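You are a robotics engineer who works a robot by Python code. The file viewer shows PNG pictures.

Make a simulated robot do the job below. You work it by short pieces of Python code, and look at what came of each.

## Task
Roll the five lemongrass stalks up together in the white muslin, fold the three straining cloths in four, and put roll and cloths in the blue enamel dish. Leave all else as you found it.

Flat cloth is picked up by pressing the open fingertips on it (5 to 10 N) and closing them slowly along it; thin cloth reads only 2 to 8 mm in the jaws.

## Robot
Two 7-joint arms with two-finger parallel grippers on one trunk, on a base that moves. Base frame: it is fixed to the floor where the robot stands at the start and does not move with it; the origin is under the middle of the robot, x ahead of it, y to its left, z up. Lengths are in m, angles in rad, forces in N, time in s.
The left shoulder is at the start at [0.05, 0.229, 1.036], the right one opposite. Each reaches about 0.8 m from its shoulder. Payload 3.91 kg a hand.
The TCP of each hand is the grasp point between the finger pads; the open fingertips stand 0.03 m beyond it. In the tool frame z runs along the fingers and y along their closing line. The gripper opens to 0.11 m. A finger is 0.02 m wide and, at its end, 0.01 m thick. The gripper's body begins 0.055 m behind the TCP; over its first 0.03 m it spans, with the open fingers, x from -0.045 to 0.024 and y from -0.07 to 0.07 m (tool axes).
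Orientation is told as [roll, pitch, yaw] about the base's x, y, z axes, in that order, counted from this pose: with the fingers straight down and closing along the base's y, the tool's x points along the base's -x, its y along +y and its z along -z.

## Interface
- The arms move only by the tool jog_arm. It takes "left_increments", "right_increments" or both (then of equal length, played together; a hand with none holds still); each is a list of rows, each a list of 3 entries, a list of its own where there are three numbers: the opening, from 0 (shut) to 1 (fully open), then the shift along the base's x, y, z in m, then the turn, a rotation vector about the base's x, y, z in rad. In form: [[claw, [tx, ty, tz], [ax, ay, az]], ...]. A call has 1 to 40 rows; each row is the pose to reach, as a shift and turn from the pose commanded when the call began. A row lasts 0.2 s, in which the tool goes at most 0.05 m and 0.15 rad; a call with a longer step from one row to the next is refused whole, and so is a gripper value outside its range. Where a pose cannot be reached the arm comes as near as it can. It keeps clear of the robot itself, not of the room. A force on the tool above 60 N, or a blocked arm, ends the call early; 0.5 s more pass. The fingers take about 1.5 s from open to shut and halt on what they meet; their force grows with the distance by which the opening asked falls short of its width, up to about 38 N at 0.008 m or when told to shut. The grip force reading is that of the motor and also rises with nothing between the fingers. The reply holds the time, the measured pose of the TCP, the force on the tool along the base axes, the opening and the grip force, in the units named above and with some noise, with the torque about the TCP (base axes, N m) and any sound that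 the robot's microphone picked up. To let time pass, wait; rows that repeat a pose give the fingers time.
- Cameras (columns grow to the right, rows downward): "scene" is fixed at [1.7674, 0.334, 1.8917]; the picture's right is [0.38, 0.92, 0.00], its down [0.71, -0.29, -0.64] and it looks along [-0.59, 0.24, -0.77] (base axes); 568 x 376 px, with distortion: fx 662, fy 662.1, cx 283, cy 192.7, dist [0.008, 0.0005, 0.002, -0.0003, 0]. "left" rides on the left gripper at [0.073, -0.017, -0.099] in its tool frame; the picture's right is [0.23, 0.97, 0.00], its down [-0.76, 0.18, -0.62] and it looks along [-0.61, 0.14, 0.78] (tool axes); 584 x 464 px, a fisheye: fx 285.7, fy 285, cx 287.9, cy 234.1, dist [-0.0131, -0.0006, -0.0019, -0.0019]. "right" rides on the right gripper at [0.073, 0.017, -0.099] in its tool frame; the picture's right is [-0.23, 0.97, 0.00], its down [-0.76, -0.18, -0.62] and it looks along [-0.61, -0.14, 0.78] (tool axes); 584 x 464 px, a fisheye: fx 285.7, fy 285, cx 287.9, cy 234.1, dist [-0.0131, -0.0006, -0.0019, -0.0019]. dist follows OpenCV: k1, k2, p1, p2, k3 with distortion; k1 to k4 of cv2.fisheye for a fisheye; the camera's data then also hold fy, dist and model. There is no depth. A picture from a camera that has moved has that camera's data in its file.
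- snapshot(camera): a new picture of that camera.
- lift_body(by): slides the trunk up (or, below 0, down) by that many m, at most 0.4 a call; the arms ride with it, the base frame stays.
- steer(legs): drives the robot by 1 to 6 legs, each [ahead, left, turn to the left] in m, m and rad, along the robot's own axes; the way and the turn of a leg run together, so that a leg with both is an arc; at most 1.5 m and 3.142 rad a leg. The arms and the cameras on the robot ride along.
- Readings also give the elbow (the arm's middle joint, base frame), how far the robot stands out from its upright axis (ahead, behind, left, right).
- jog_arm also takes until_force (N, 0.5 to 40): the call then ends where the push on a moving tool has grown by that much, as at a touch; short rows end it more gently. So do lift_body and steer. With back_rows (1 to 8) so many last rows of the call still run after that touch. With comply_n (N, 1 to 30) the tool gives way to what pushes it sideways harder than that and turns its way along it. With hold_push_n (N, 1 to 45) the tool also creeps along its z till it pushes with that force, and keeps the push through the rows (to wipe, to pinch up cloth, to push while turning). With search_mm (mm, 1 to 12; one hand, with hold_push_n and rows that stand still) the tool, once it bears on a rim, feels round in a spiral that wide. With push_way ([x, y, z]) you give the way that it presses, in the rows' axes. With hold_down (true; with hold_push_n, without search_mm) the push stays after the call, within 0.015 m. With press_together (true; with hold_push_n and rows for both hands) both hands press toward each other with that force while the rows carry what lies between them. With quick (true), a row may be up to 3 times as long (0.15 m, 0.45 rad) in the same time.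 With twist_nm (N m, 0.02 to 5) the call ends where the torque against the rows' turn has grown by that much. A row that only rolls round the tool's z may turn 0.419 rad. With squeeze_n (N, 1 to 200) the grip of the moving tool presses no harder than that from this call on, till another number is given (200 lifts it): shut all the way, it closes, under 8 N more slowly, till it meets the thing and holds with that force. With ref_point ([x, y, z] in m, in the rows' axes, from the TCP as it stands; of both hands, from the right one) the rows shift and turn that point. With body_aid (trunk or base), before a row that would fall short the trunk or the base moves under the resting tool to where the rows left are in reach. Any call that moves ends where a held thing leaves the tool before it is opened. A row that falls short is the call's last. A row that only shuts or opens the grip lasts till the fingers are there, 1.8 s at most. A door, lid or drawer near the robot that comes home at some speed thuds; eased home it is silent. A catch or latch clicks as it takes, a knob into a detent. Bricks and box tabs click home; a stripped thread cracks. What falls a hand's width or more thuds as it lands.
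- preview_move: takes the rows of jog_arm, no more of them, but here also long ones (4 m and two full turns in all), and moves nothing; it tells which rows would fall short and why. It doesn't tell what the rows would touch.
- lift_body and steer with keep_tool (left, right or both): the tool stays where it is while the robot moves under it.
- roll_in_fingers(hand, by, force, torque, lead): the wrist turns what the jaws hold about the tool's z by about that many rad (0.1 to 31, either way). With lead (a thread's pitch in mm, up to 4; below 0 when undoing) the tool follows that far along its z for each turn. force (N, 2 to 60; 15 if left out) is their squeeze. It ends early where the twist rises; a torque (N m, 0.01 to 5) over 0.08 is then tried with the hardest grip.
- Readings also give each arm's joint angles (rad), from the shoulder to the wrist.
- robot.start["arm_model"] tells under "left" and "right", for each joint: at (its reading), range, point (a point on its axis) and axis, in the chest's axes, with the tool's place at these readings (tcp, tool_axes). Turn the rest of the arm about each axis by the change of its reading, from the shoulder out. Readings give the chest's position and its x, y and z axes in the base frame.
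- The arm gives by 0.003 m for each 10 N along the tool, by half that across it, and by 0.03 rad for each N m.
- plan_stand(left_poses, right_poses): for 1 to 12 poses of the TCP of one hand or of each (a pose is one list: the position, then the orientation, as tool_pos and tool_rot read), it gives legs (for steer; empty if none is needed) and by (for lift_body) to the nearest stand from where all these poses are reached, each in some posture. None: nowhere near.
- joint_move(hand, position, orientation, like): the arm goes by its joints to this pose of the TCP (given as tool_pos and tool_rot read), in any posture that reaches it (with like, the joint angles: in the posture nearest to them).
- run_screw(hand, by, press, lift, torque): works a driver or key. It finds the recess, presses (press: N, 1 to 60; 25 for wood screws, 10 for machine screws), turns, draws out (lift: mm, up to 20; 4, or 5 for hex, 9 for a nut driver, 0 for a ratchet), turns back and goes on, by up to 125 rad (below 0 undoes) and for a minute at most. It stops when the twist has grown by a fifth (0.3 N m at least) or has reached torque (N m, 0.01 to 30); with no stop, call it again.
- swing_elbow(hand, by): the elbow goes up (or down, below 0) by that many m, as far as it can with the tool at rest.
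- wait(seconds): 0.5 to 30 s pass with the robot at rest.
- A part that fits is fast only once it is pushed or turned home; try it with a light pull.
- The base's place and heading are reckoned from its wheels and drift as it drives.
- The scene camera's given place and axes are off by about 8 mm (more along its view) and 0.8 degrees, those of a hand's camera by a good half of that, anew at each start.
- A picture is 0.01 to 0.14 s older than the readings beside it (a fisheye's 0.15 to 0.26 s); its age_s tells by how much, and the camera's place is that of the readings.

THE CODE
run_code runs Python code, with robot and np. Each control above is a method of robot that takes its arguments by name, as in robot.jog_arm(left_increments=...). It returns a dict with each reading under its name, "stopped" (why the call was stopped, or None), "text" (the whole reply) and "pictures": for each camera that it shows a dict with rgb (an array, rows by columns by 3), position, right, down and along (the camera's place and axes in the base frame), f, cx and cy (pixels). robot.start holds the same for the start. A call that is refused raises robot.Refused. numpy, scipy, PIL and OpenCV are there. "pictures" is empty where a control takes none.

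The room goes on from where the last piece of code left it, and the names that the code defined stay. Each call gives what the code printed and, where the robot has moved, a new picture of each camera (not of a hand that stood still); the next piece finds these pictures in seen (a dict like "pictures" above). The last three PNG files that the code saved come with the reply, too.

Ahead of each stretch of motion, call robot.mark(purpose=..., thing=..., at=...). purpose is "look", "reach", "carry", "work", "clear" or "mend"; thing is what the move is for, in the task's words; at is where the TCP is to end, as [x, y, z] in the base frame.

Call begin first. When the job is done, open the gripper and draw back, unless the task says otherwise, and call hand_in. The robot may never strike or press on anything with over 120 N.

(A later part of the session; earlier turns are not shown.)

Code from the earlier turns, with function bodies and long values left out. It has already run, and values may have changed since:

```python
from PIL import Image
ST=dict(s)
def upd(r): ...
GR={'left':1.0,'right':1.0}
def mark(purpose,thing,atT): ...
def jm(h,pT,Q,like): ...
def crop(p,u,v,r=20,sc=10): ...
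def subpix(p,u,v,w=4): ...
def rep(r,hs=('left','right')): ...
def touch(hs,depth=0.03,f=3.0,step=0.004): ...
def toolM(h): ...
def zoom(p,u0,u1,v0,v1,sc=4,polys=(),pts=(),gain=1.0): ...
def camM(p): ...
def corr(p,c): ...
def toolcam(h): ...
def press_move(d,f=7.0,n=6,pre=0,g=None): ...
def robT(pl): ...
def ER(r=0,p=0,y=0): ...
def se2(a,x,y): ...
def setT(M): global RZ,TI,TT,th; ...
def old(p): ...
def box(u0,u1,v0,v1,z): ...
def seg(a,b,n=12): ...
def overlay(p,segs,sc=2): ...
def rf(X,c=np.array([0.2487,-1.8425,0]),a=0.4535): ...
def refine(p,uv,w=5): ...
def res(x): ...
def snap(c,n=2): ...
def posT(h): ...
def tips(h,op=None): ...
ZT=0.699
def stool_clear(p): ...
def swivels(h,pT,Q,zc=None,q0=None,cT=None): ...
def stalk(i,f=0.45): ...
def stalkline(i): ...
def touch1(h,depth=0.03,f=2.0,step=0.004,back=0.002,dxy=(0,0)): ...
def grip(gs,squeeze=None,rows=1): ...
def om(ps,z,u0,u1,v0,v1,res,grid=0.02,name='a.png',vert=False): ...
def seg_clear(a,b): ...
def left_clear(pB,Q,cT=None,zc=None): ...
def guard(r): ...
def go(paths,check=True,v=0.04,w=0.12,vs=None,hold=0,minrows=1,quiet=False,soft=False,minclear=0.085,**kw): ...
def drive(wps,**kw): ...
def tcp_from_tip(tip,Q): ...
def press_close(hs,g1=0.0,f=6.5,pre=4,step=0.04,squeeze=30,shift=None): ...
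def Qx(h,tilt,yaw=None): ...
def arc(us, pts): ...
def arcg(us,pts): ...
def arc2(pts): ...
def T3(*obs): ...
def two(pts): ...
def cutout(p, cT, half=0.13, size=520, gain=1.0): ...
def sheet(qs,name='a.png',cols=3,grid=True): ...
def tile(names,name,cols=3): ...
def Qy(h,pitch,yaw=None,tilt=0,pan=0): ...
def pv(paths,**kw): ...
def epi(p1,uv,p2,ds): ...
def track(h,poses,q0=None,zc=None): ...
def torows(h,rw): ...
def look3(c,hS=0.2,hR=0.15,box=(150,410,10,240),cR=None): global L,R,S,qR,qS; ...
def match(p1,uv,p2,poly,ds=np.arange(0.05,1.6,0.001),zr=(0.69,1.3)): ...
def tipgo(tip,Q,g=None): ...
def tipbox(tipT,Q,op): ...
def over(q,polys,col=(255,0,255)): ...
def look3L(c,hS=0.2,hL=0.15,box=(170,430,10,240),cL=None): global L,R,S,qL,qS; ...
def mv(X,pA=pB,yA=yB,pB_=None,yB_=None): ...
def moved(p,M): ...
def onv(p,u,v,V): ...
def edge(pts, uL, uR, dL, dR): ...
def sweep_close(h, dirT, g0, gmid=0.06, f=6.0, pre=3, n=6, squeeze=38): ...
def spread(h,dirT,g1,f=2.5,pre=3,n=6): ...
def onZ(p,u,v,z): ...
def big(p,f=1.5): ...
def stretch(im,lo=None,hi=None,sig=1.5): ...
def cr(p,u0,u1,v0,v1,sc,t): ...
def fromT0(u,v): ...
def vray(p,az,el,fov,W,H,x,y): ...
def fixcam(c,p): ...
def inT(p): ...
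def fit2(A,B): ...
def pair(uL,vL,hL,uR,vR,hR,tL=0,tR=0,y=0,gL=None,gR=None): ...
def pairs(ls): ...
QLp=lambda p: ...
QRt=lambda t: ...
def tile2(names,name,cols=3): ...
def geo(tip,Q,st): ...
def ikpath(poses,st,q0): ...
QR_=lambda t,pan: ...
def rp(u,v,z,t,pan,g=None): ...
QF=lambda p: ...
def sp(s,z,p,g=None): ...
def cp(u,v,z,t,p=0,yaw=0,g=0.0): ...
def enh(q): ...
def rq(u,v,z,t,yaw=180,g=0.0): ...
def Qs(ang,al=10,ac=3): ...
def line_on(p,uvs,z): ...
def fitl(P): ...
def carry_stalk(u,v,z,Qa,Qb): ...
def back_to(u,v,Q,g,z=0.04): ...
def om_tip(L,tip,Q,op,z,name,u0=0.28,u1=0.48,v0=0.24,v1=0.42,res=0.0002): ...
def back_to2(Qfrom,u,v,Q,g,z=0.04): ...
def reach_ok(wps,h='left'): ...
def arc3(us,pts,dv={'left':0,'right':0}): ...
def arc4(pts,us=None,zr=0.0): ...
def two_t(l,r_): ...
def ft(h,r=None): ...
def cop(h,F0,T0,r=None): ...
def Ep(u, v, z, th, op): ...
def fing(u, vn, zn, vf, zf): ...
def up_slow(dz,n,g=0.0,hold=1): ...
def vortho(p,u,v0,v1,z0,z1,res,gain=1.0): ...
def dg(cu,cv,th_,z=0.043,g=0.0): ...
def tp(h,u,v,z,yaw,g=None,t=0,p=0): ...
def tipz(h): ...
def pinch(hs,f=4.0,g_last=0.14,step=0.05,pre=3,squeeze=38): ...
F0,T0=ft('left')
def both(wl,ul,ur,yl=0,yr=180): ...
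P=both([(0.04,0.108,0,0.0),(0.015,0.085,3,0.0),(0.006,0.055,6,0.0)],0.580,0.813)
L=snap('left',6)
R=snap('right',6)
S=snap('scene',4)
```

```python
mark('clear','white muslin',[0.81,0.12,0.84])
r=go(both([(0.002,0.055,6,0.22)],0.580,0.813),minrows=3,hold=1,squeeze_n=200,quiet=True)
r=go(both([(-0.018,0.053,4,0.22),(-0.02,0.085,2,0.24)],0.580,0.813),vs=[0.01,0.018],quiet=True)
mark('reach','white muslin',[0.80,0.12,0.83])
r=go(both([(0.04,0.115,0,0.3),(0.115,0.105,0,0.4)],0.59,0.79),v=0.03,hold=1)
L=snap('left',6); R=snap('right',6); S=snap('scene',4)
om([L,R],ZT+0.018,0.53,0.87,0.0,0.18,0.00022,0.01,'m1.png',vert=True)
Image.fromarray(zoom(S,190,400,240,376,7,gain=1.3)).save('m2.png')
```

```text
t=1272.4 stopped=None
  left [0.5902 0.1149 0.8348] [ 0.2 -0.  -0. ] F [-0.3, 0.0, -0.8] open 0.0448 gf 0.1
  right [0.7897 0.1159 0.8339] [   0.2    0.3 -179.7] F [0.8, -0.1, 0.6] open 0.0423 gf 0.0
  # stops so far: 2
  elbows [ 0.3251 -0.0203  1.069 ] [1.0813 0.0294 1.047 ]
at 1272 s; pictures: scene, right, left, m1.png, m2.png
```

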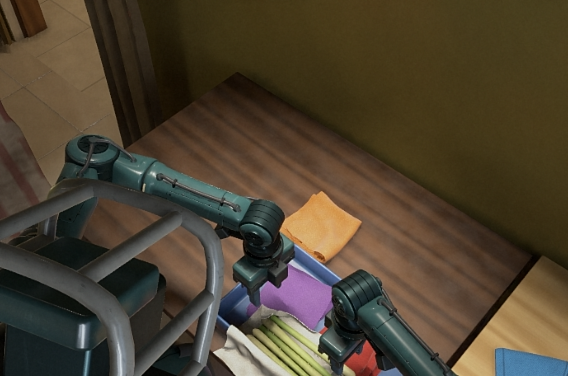

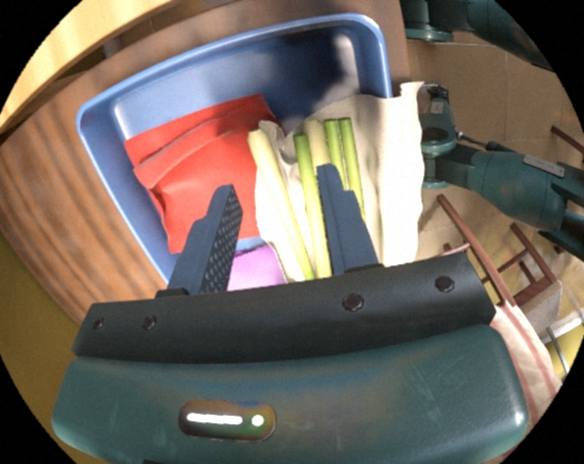

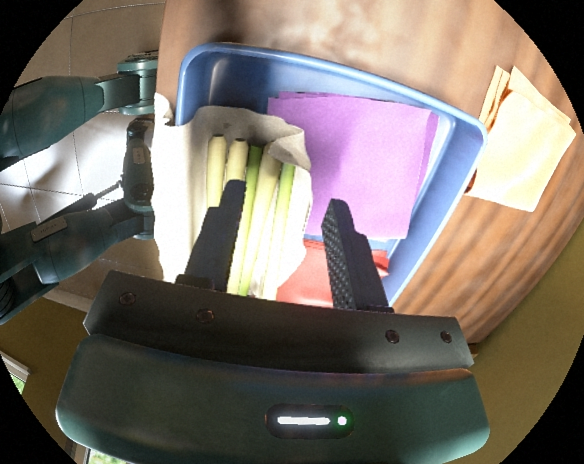

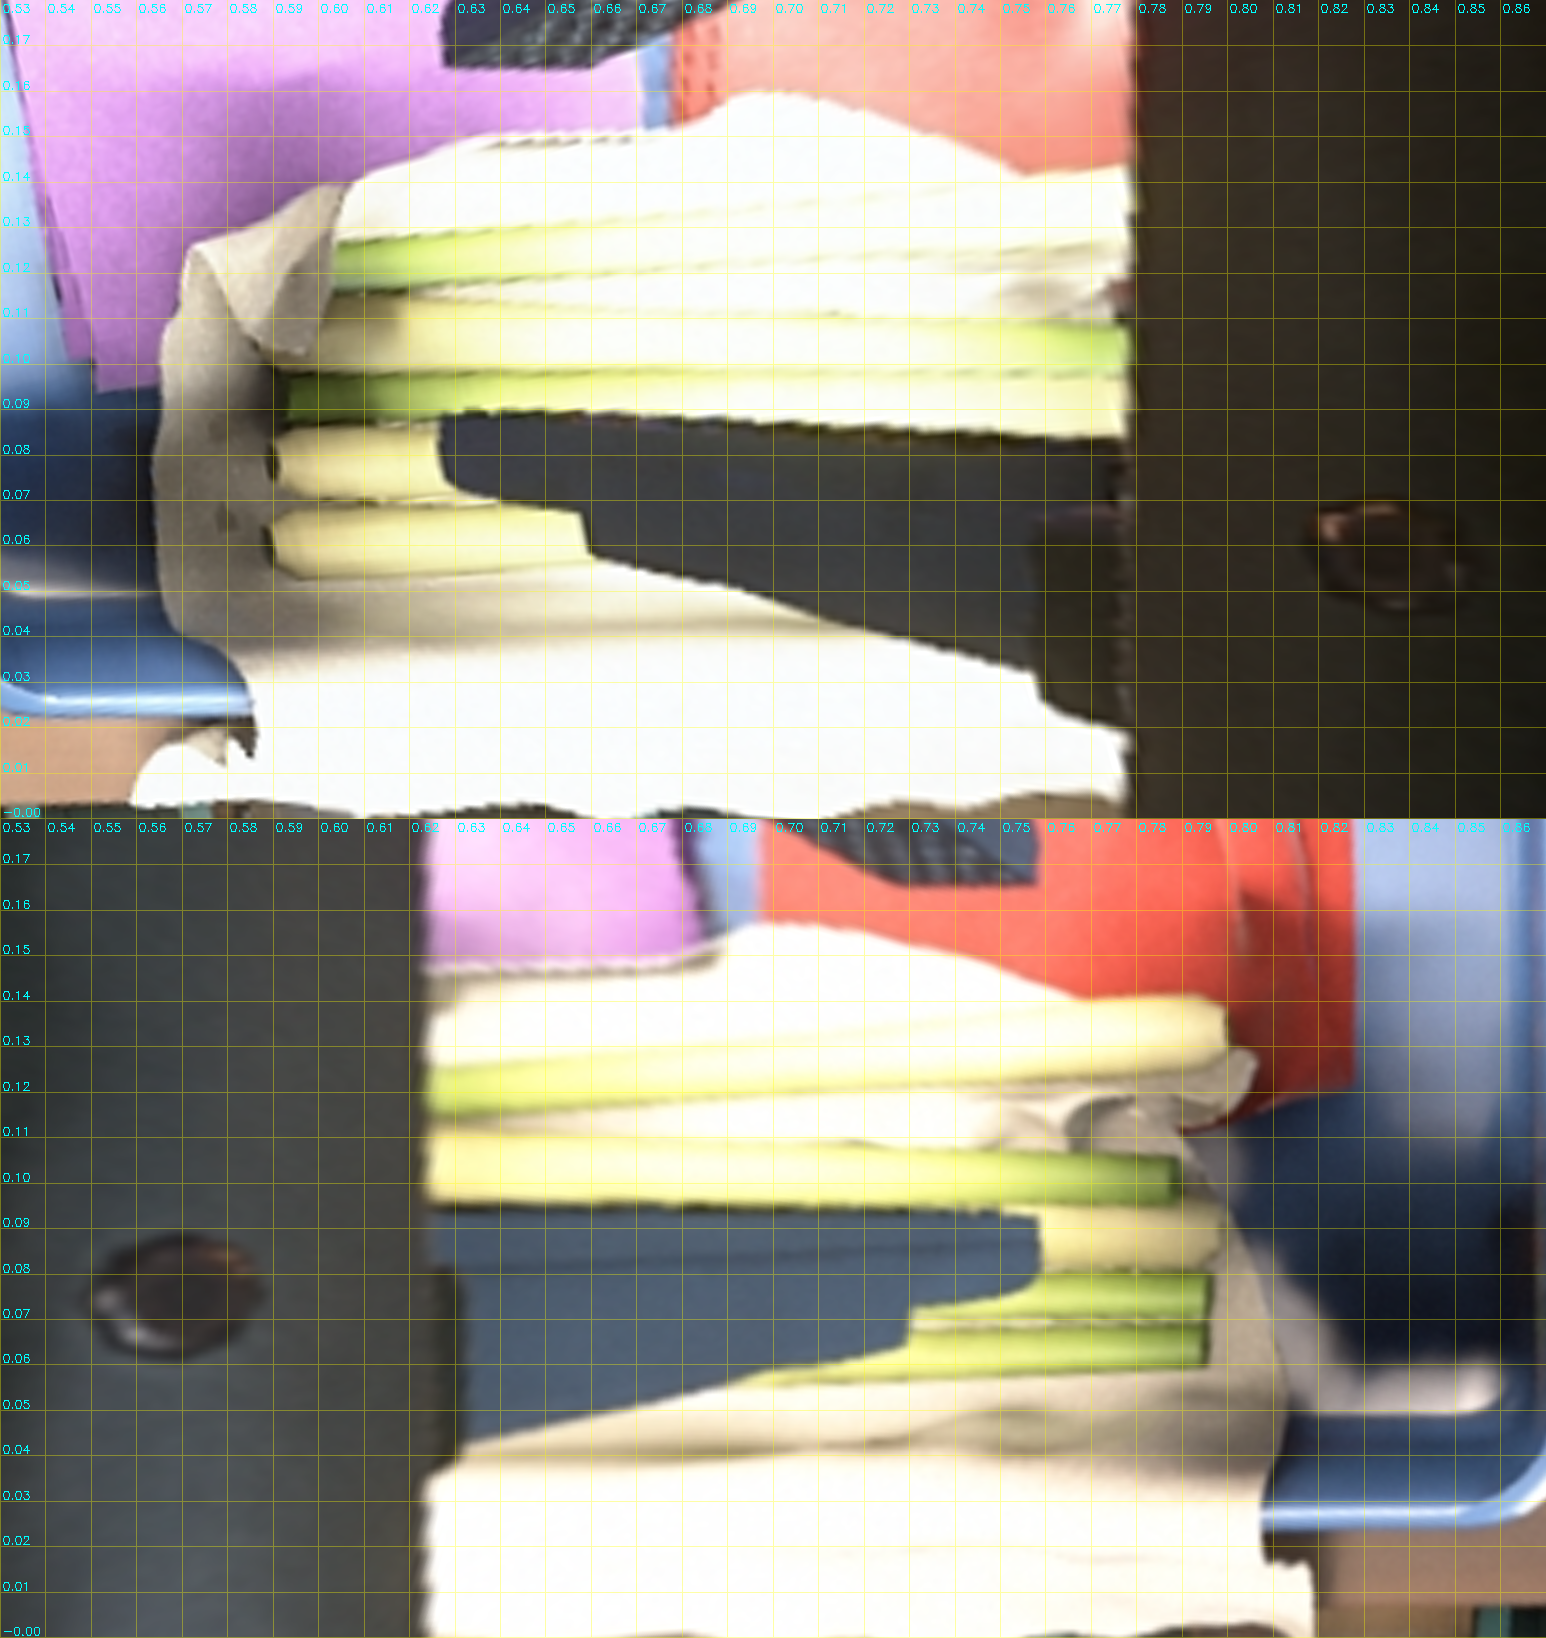

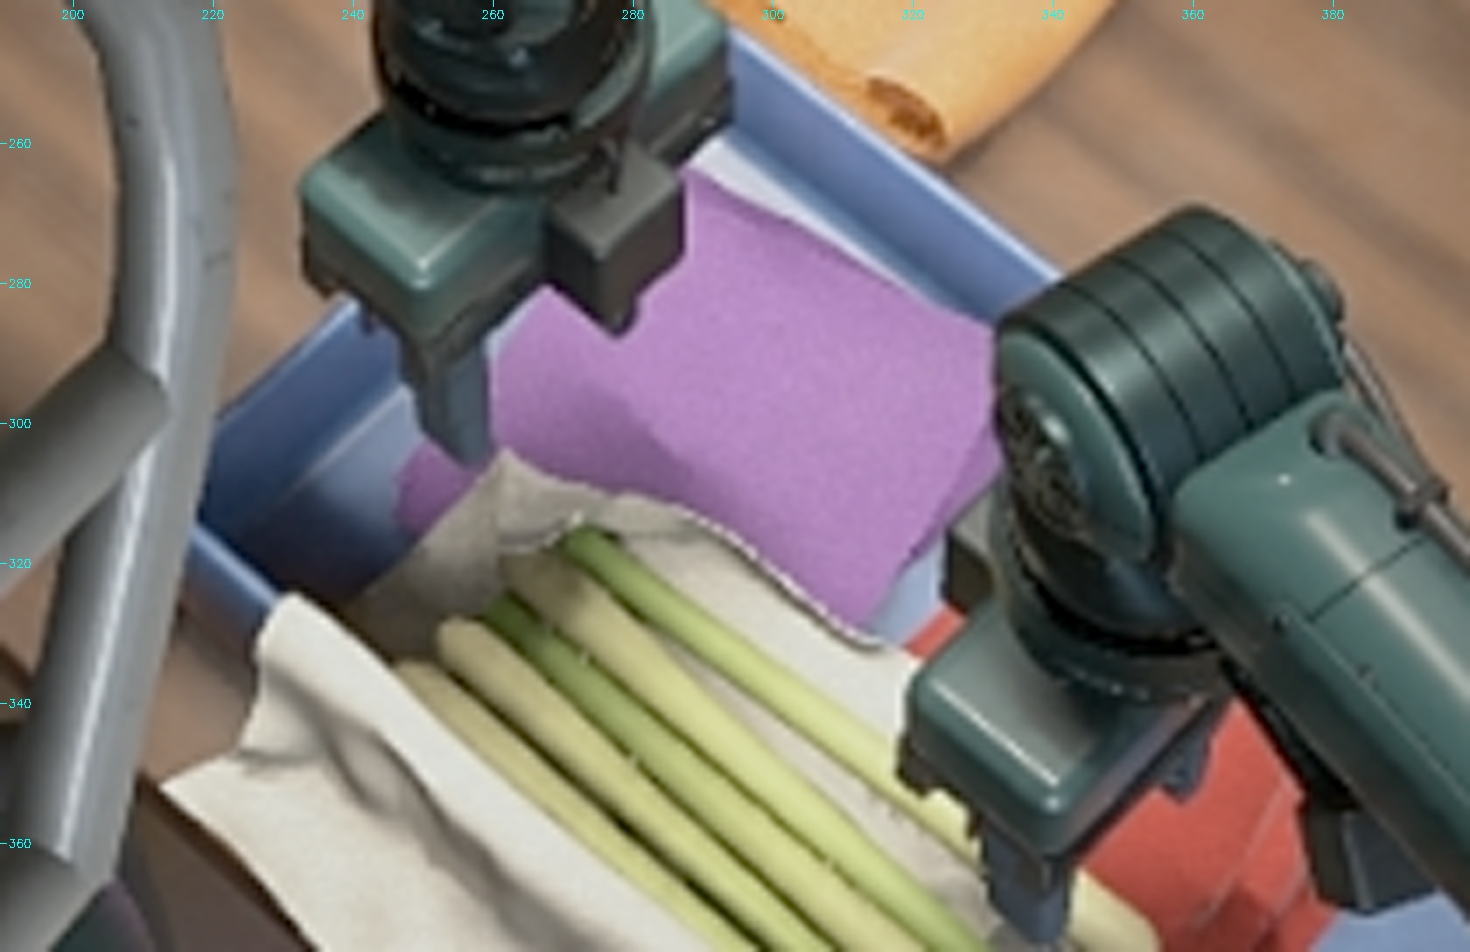

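```python
P={'right':[tp('right',0.735,0.126,0.075,182,0.26),tp('right',0.715,0.1285,0.045,183.4,0.2)],
   'left':[tp('left',0.565,0.116,0.105,0,0.4),tp('left',0.555,0.117,0.105,0,0.4)]}
mark('reach','lemongrass stalk',list(tp('right',0.715,0.1285,0.02,183.4,0.2)[0]))
r=go(P,v=0.025,hold=2)
R=snap('right',6); L=snap('left',4)
om([R,L],ZT+0.024,0.58,0.83,0.07,0.17,0.0002,0.01,'m1.png',vert=True)
Image.fromarray(np.hstack([zoom(R,130,430,20,320,3,gain=0.8),zoom(L,170,420,60,360,3,gain=0.8)])).save('m2.png')
```

```text
t=1273.9 stopped=None
  right [0.7146 0.1281 0.7742] [  -0.2   -0.1 -176.8] F [1.1, -0.2, 0.6] open 0.0216 gf 0.1
  left [0.5548 0.1168 0.8339] [ 0.2 -0.  -0. ] F [-0.2, 0.1, -0.7] open 0.0448 gf 0.2
  # stops so far: 2
  elbows [ 0.3024 -0.0397  1.0741] [1.0011 0.0358 1.0191]
at 1274 s; pictures: scene, right, left, m1.png, m2.png
```

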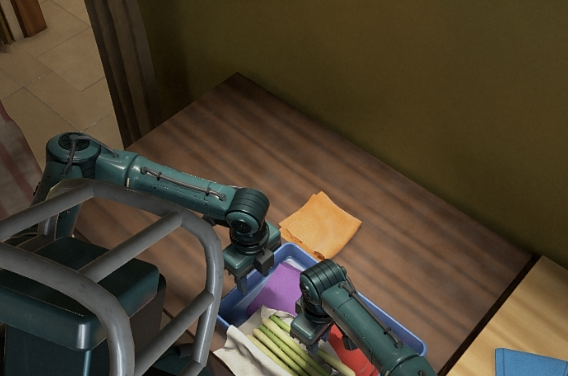

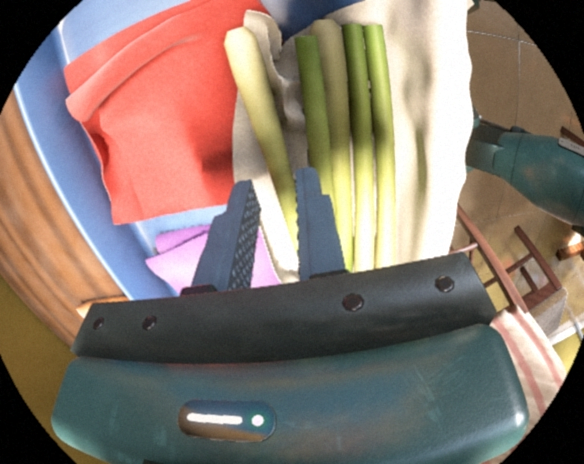

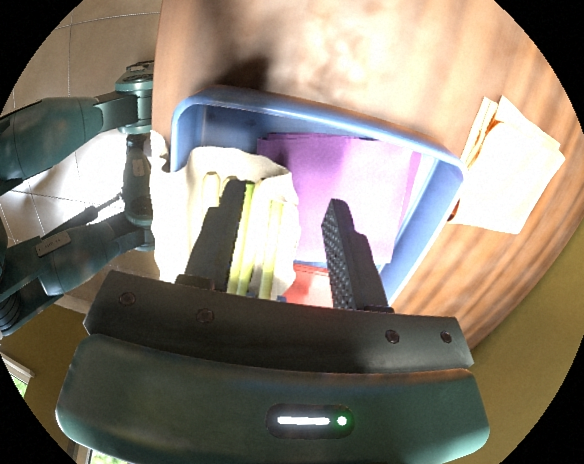

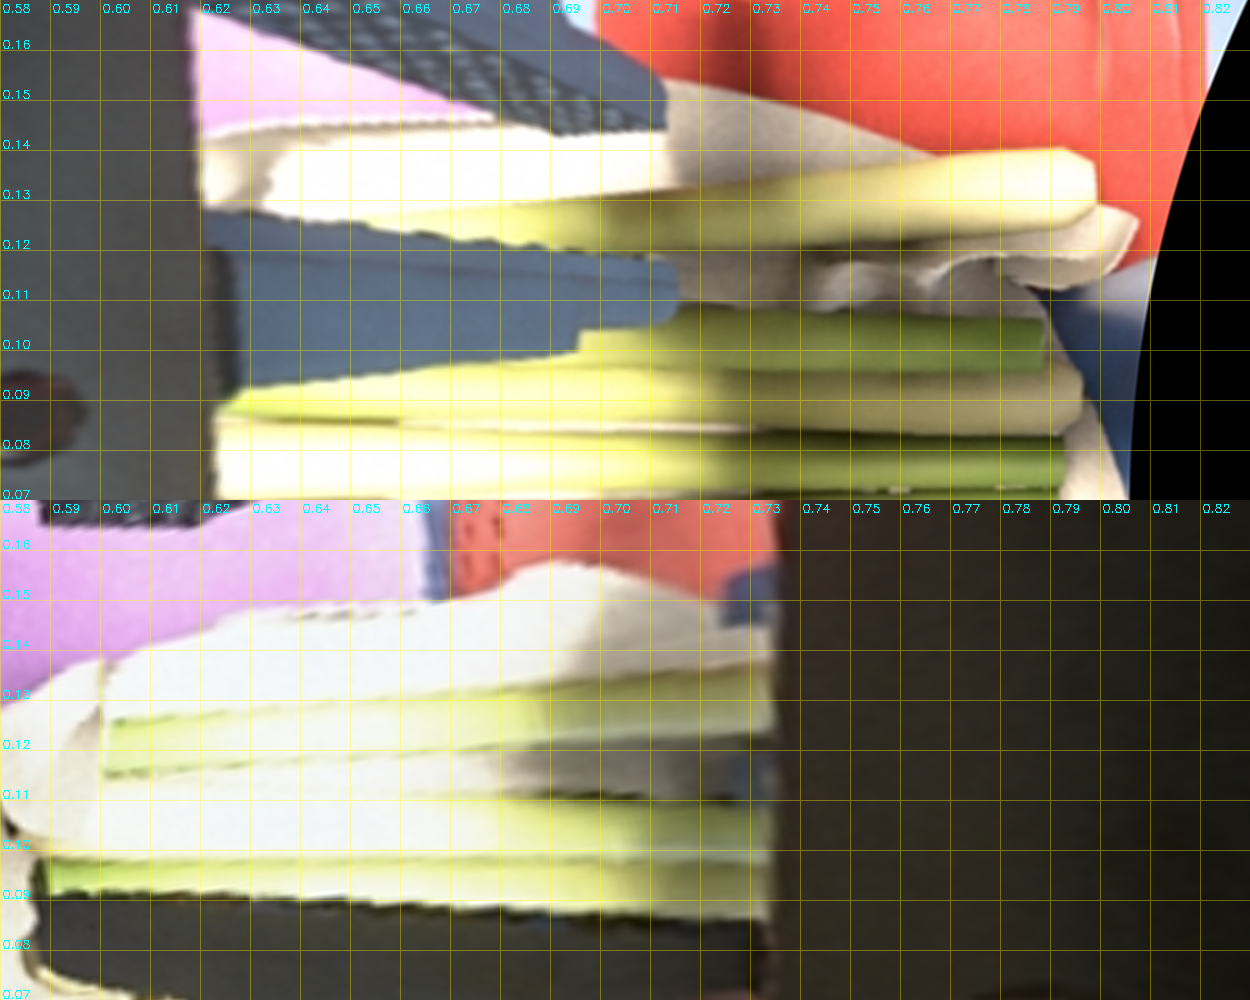

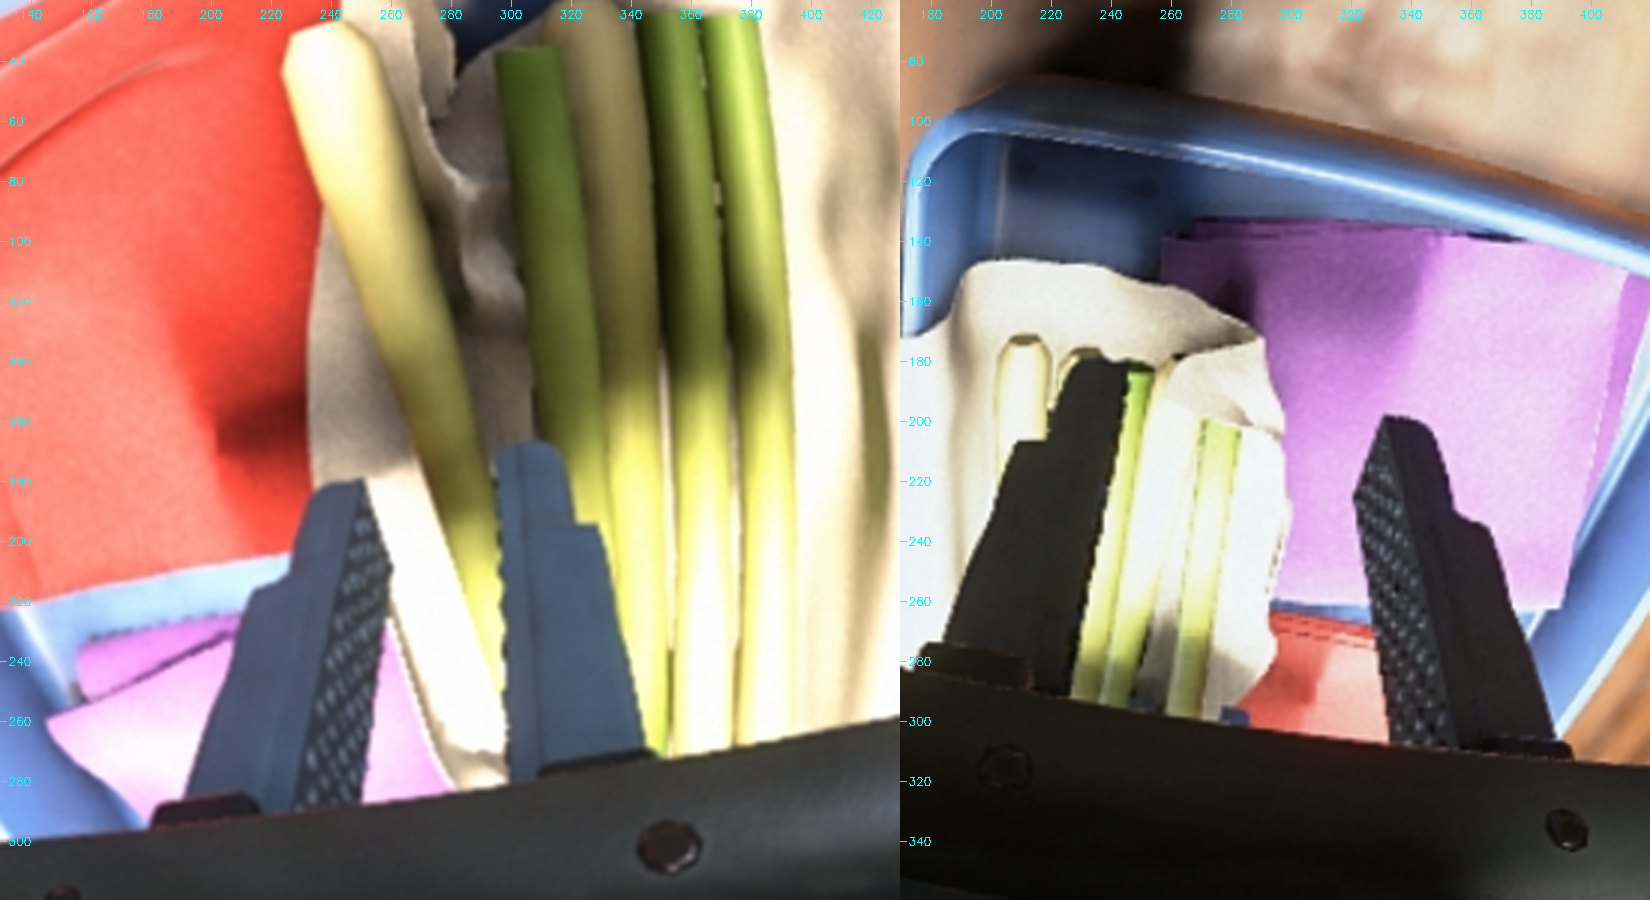

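```python
r=go({'right':[tp('right',0.724,0.1298,0.034,183.4,0.2)]},v=0.012,hold=1,quiet=True)
r=touch1('right',depth=0.022,f=2.0,step=0.003,back=0.003)
print('tip z',tipz('right'))
R=snap('right',3); a=zoom(R,130,430,20,320,3,gain=0.8)
Image.fromarray(a).save('m2.png')
```

```text
t=1277.1 stopped=None
  right [0.7245 0.1298 0.7439] [   0.1   -0.5 -176.3] F [1.3, 0.2, 0.6] open 0.0216 gf 0.0
  # stops so far: 2
tip z 0.014872848894019075
at 1277 s; pictures: scene, right, m2.png
```

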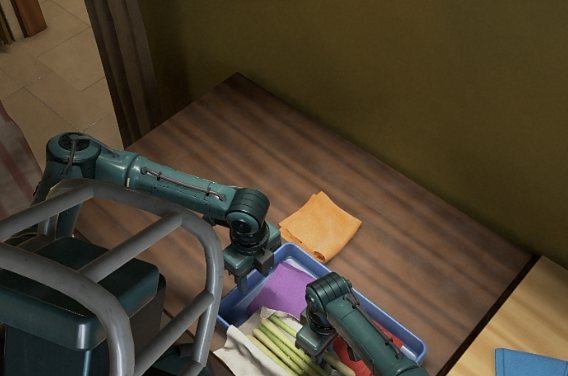

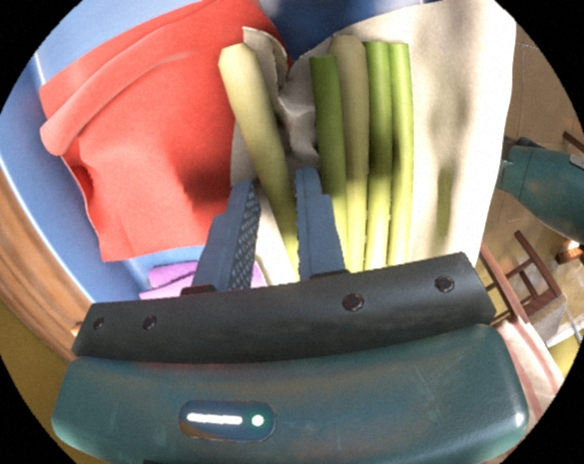

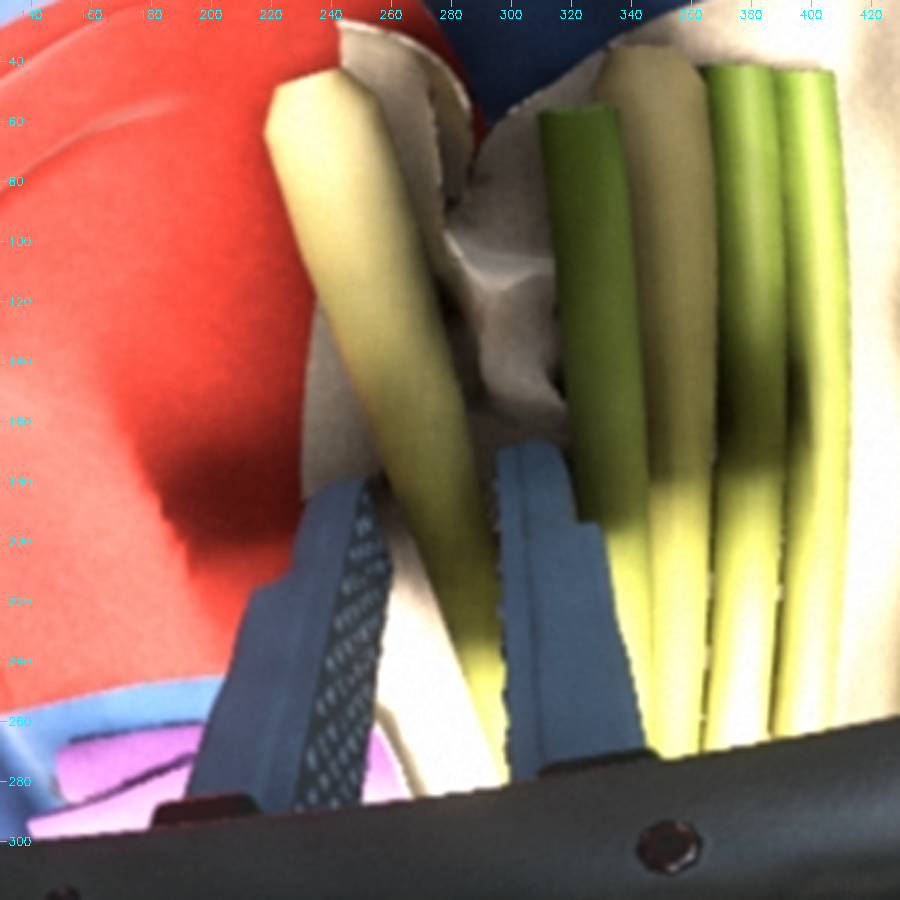

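```python
r=go({'right':[tp('right',0.7245,0.129,0.0138,183.6,0.2)]},quiet=True)
r=upd(robot.jog_arm(right_increments=[[0.0,[0,0,0],[0,0,0]]]*3,squeeze_n=9)); GR['right']=0.0; rep(r,['right'])
if ST['right_opening']>0.008:
    mark('carry','lemongrass stalk',list(tp('right',0.722,0.084,0.024,181,0.0)[0]))
    r=go({'right':[tp('right',0.7245,0.129,0.03,183.6,0.0),tp('right',0.723,0.11,0.04,182,0.0),tp('right',0.721,0.085,0.038,180.5,0.0)]},v=0.012,hold=1,soft=True)
R=snap('right',4); L=snap('left',4)
om([R],ZT+0.016,0.62,0.83,0.04,0.17,0.00016,0.01,'m1.png',vert=True)
Image.fromarray(np.hstack([zoom(R,110,410,0,300,3,gain=0.9),zoom(L,170,420,60,360,3,gain=0.8)])).save('m2.png')
```

```text
t=1279.3 stopped=None
  right [0.7248 0.1293 0.7435] [   0.1    0.3 -176.3] F [1.1, -0.1, 0.7] open 0.0146 gf 6.2
  # stops so far: 2
t=1281.0 stopped=None
  right [0.7202 0.0849 0.7666] [  -0.2    0.1 -179.7] F [0.8, 0.3, 0.2] open 0.0146 gf 6.3
  # stops so far: 2
  elbows [ 0.3024 -0.0397  1.0741] [1.0162 0.0297 1.009 ]
at 1281 s; pictures: scene, right, m1.png, m2.png
```

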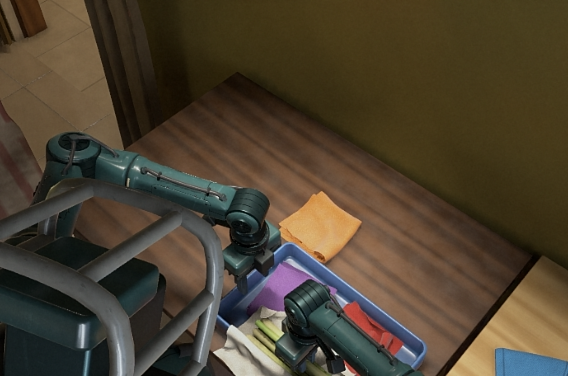

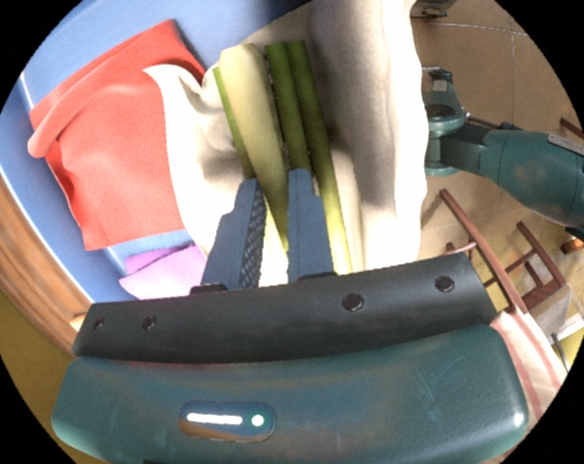

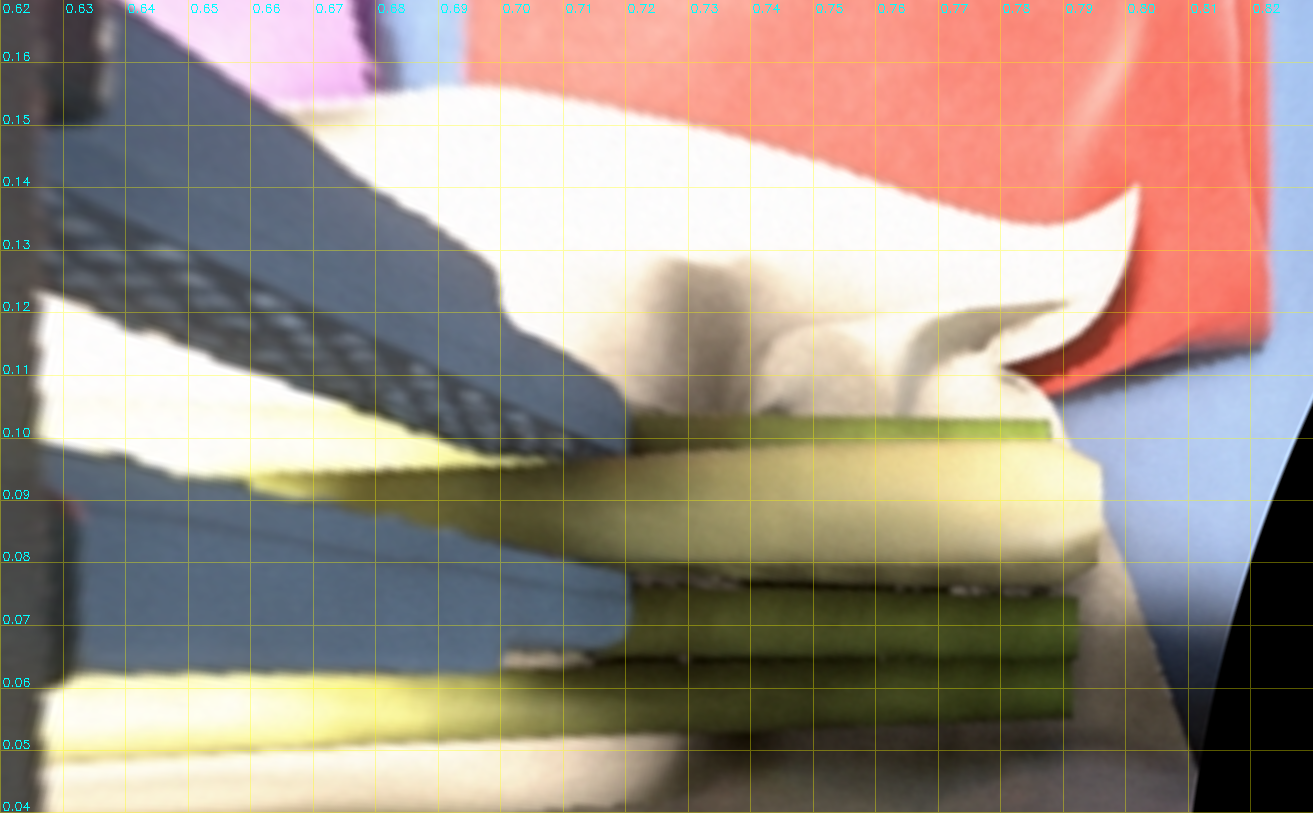

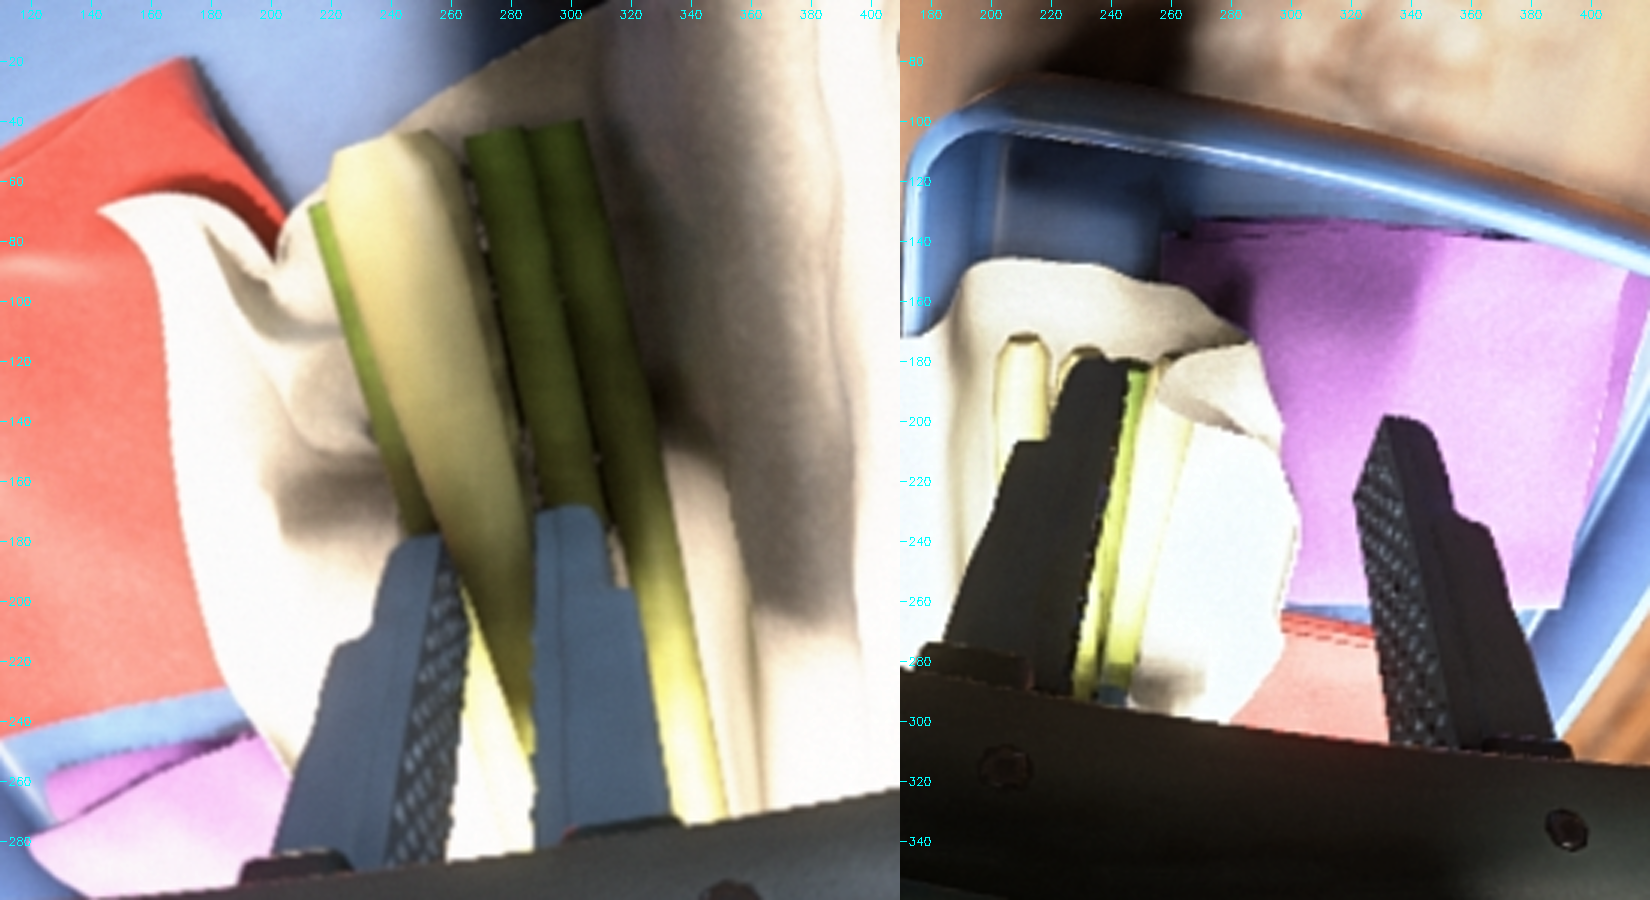

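```python
r=go({'right':[tp('right',0.7205,0.066,0.034,180.5,0.0)]},v=0.012,hold=1,soft=True,quiet=True)
r=touch1('right',depth=0.016,f=1.5,step=0.003,back=0)
print('tip z',tipz('right'))
mark('clear','lemongrass stalk',[0.77,0.12,0.79])
p=posT('right'); z=tipz('right')
r=go({'right':[tp('right',p[0],p[1],z+0.002,180.5,0.19)]},minrows=3,hold=1,squeeze_n=200,soft=True,quiet=True)
r=go({'right':[tp('right',p[0],p[1],z+0.022,180.5,0.2),tp('right',0.77,0.11,0.075,180,0.3)],'left':[tp('left',0.56,0.117,0.10,0,0.35),tp('left',0.58,0.12,0.075,0,0.3)]},vs=[0.012,0.025],hold=1)
R=snap('right',6); L=snap('left',6)
om([L,R],ZT+0.018,0.54,0.84,0.03,0.17,0.0002,0.01,'m1.png',vert=True)
Image.fromarray(np.hstack([zoom(L,170,420,30,300,3,gain=0.7),zoom(R,140,440,30,300,3,gain=0.8)])).save('m2.png')
```

```text
t=1283.7 stopped=stopped in row 6 (right hand): the force on the tool changed by as much as was asked; the commanded pose now lies on the row's line, as far along as the tool got
  right [0.7207 0.0664 0.7483] [  -0.2    0.1 -179.7] F [1.0, 0.3, 0.3] open 0.0146 gf 6.5
  # stops so far: 2
  # stopped in row 6 (right hand): the force on the tool changed by as much as was asked; the commanded pose now lies on the row's line, as far along as the tool got
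tip z 0.019272848894019146
t=1286.4 stopped=None
  right [0.77   0.1098 0.8043] [   0.2    0.2 -179.8] F [0.7, -0.4, 0.4] open 0.0314 gf 0.0
  left [0.5803 0.1199 0.8035] [ 0.2  0.1 -0.1] F [-0.5, -0.4, -0.6] open 0.0336 gf 0.1
  # stops so far: 2
  elbows [ 0.3244 -0.0248  1.056 ] [1.0619 0.0297 1.0309]
at 1286 s; pictures: scene, right, left, m1.png, m2.png
```

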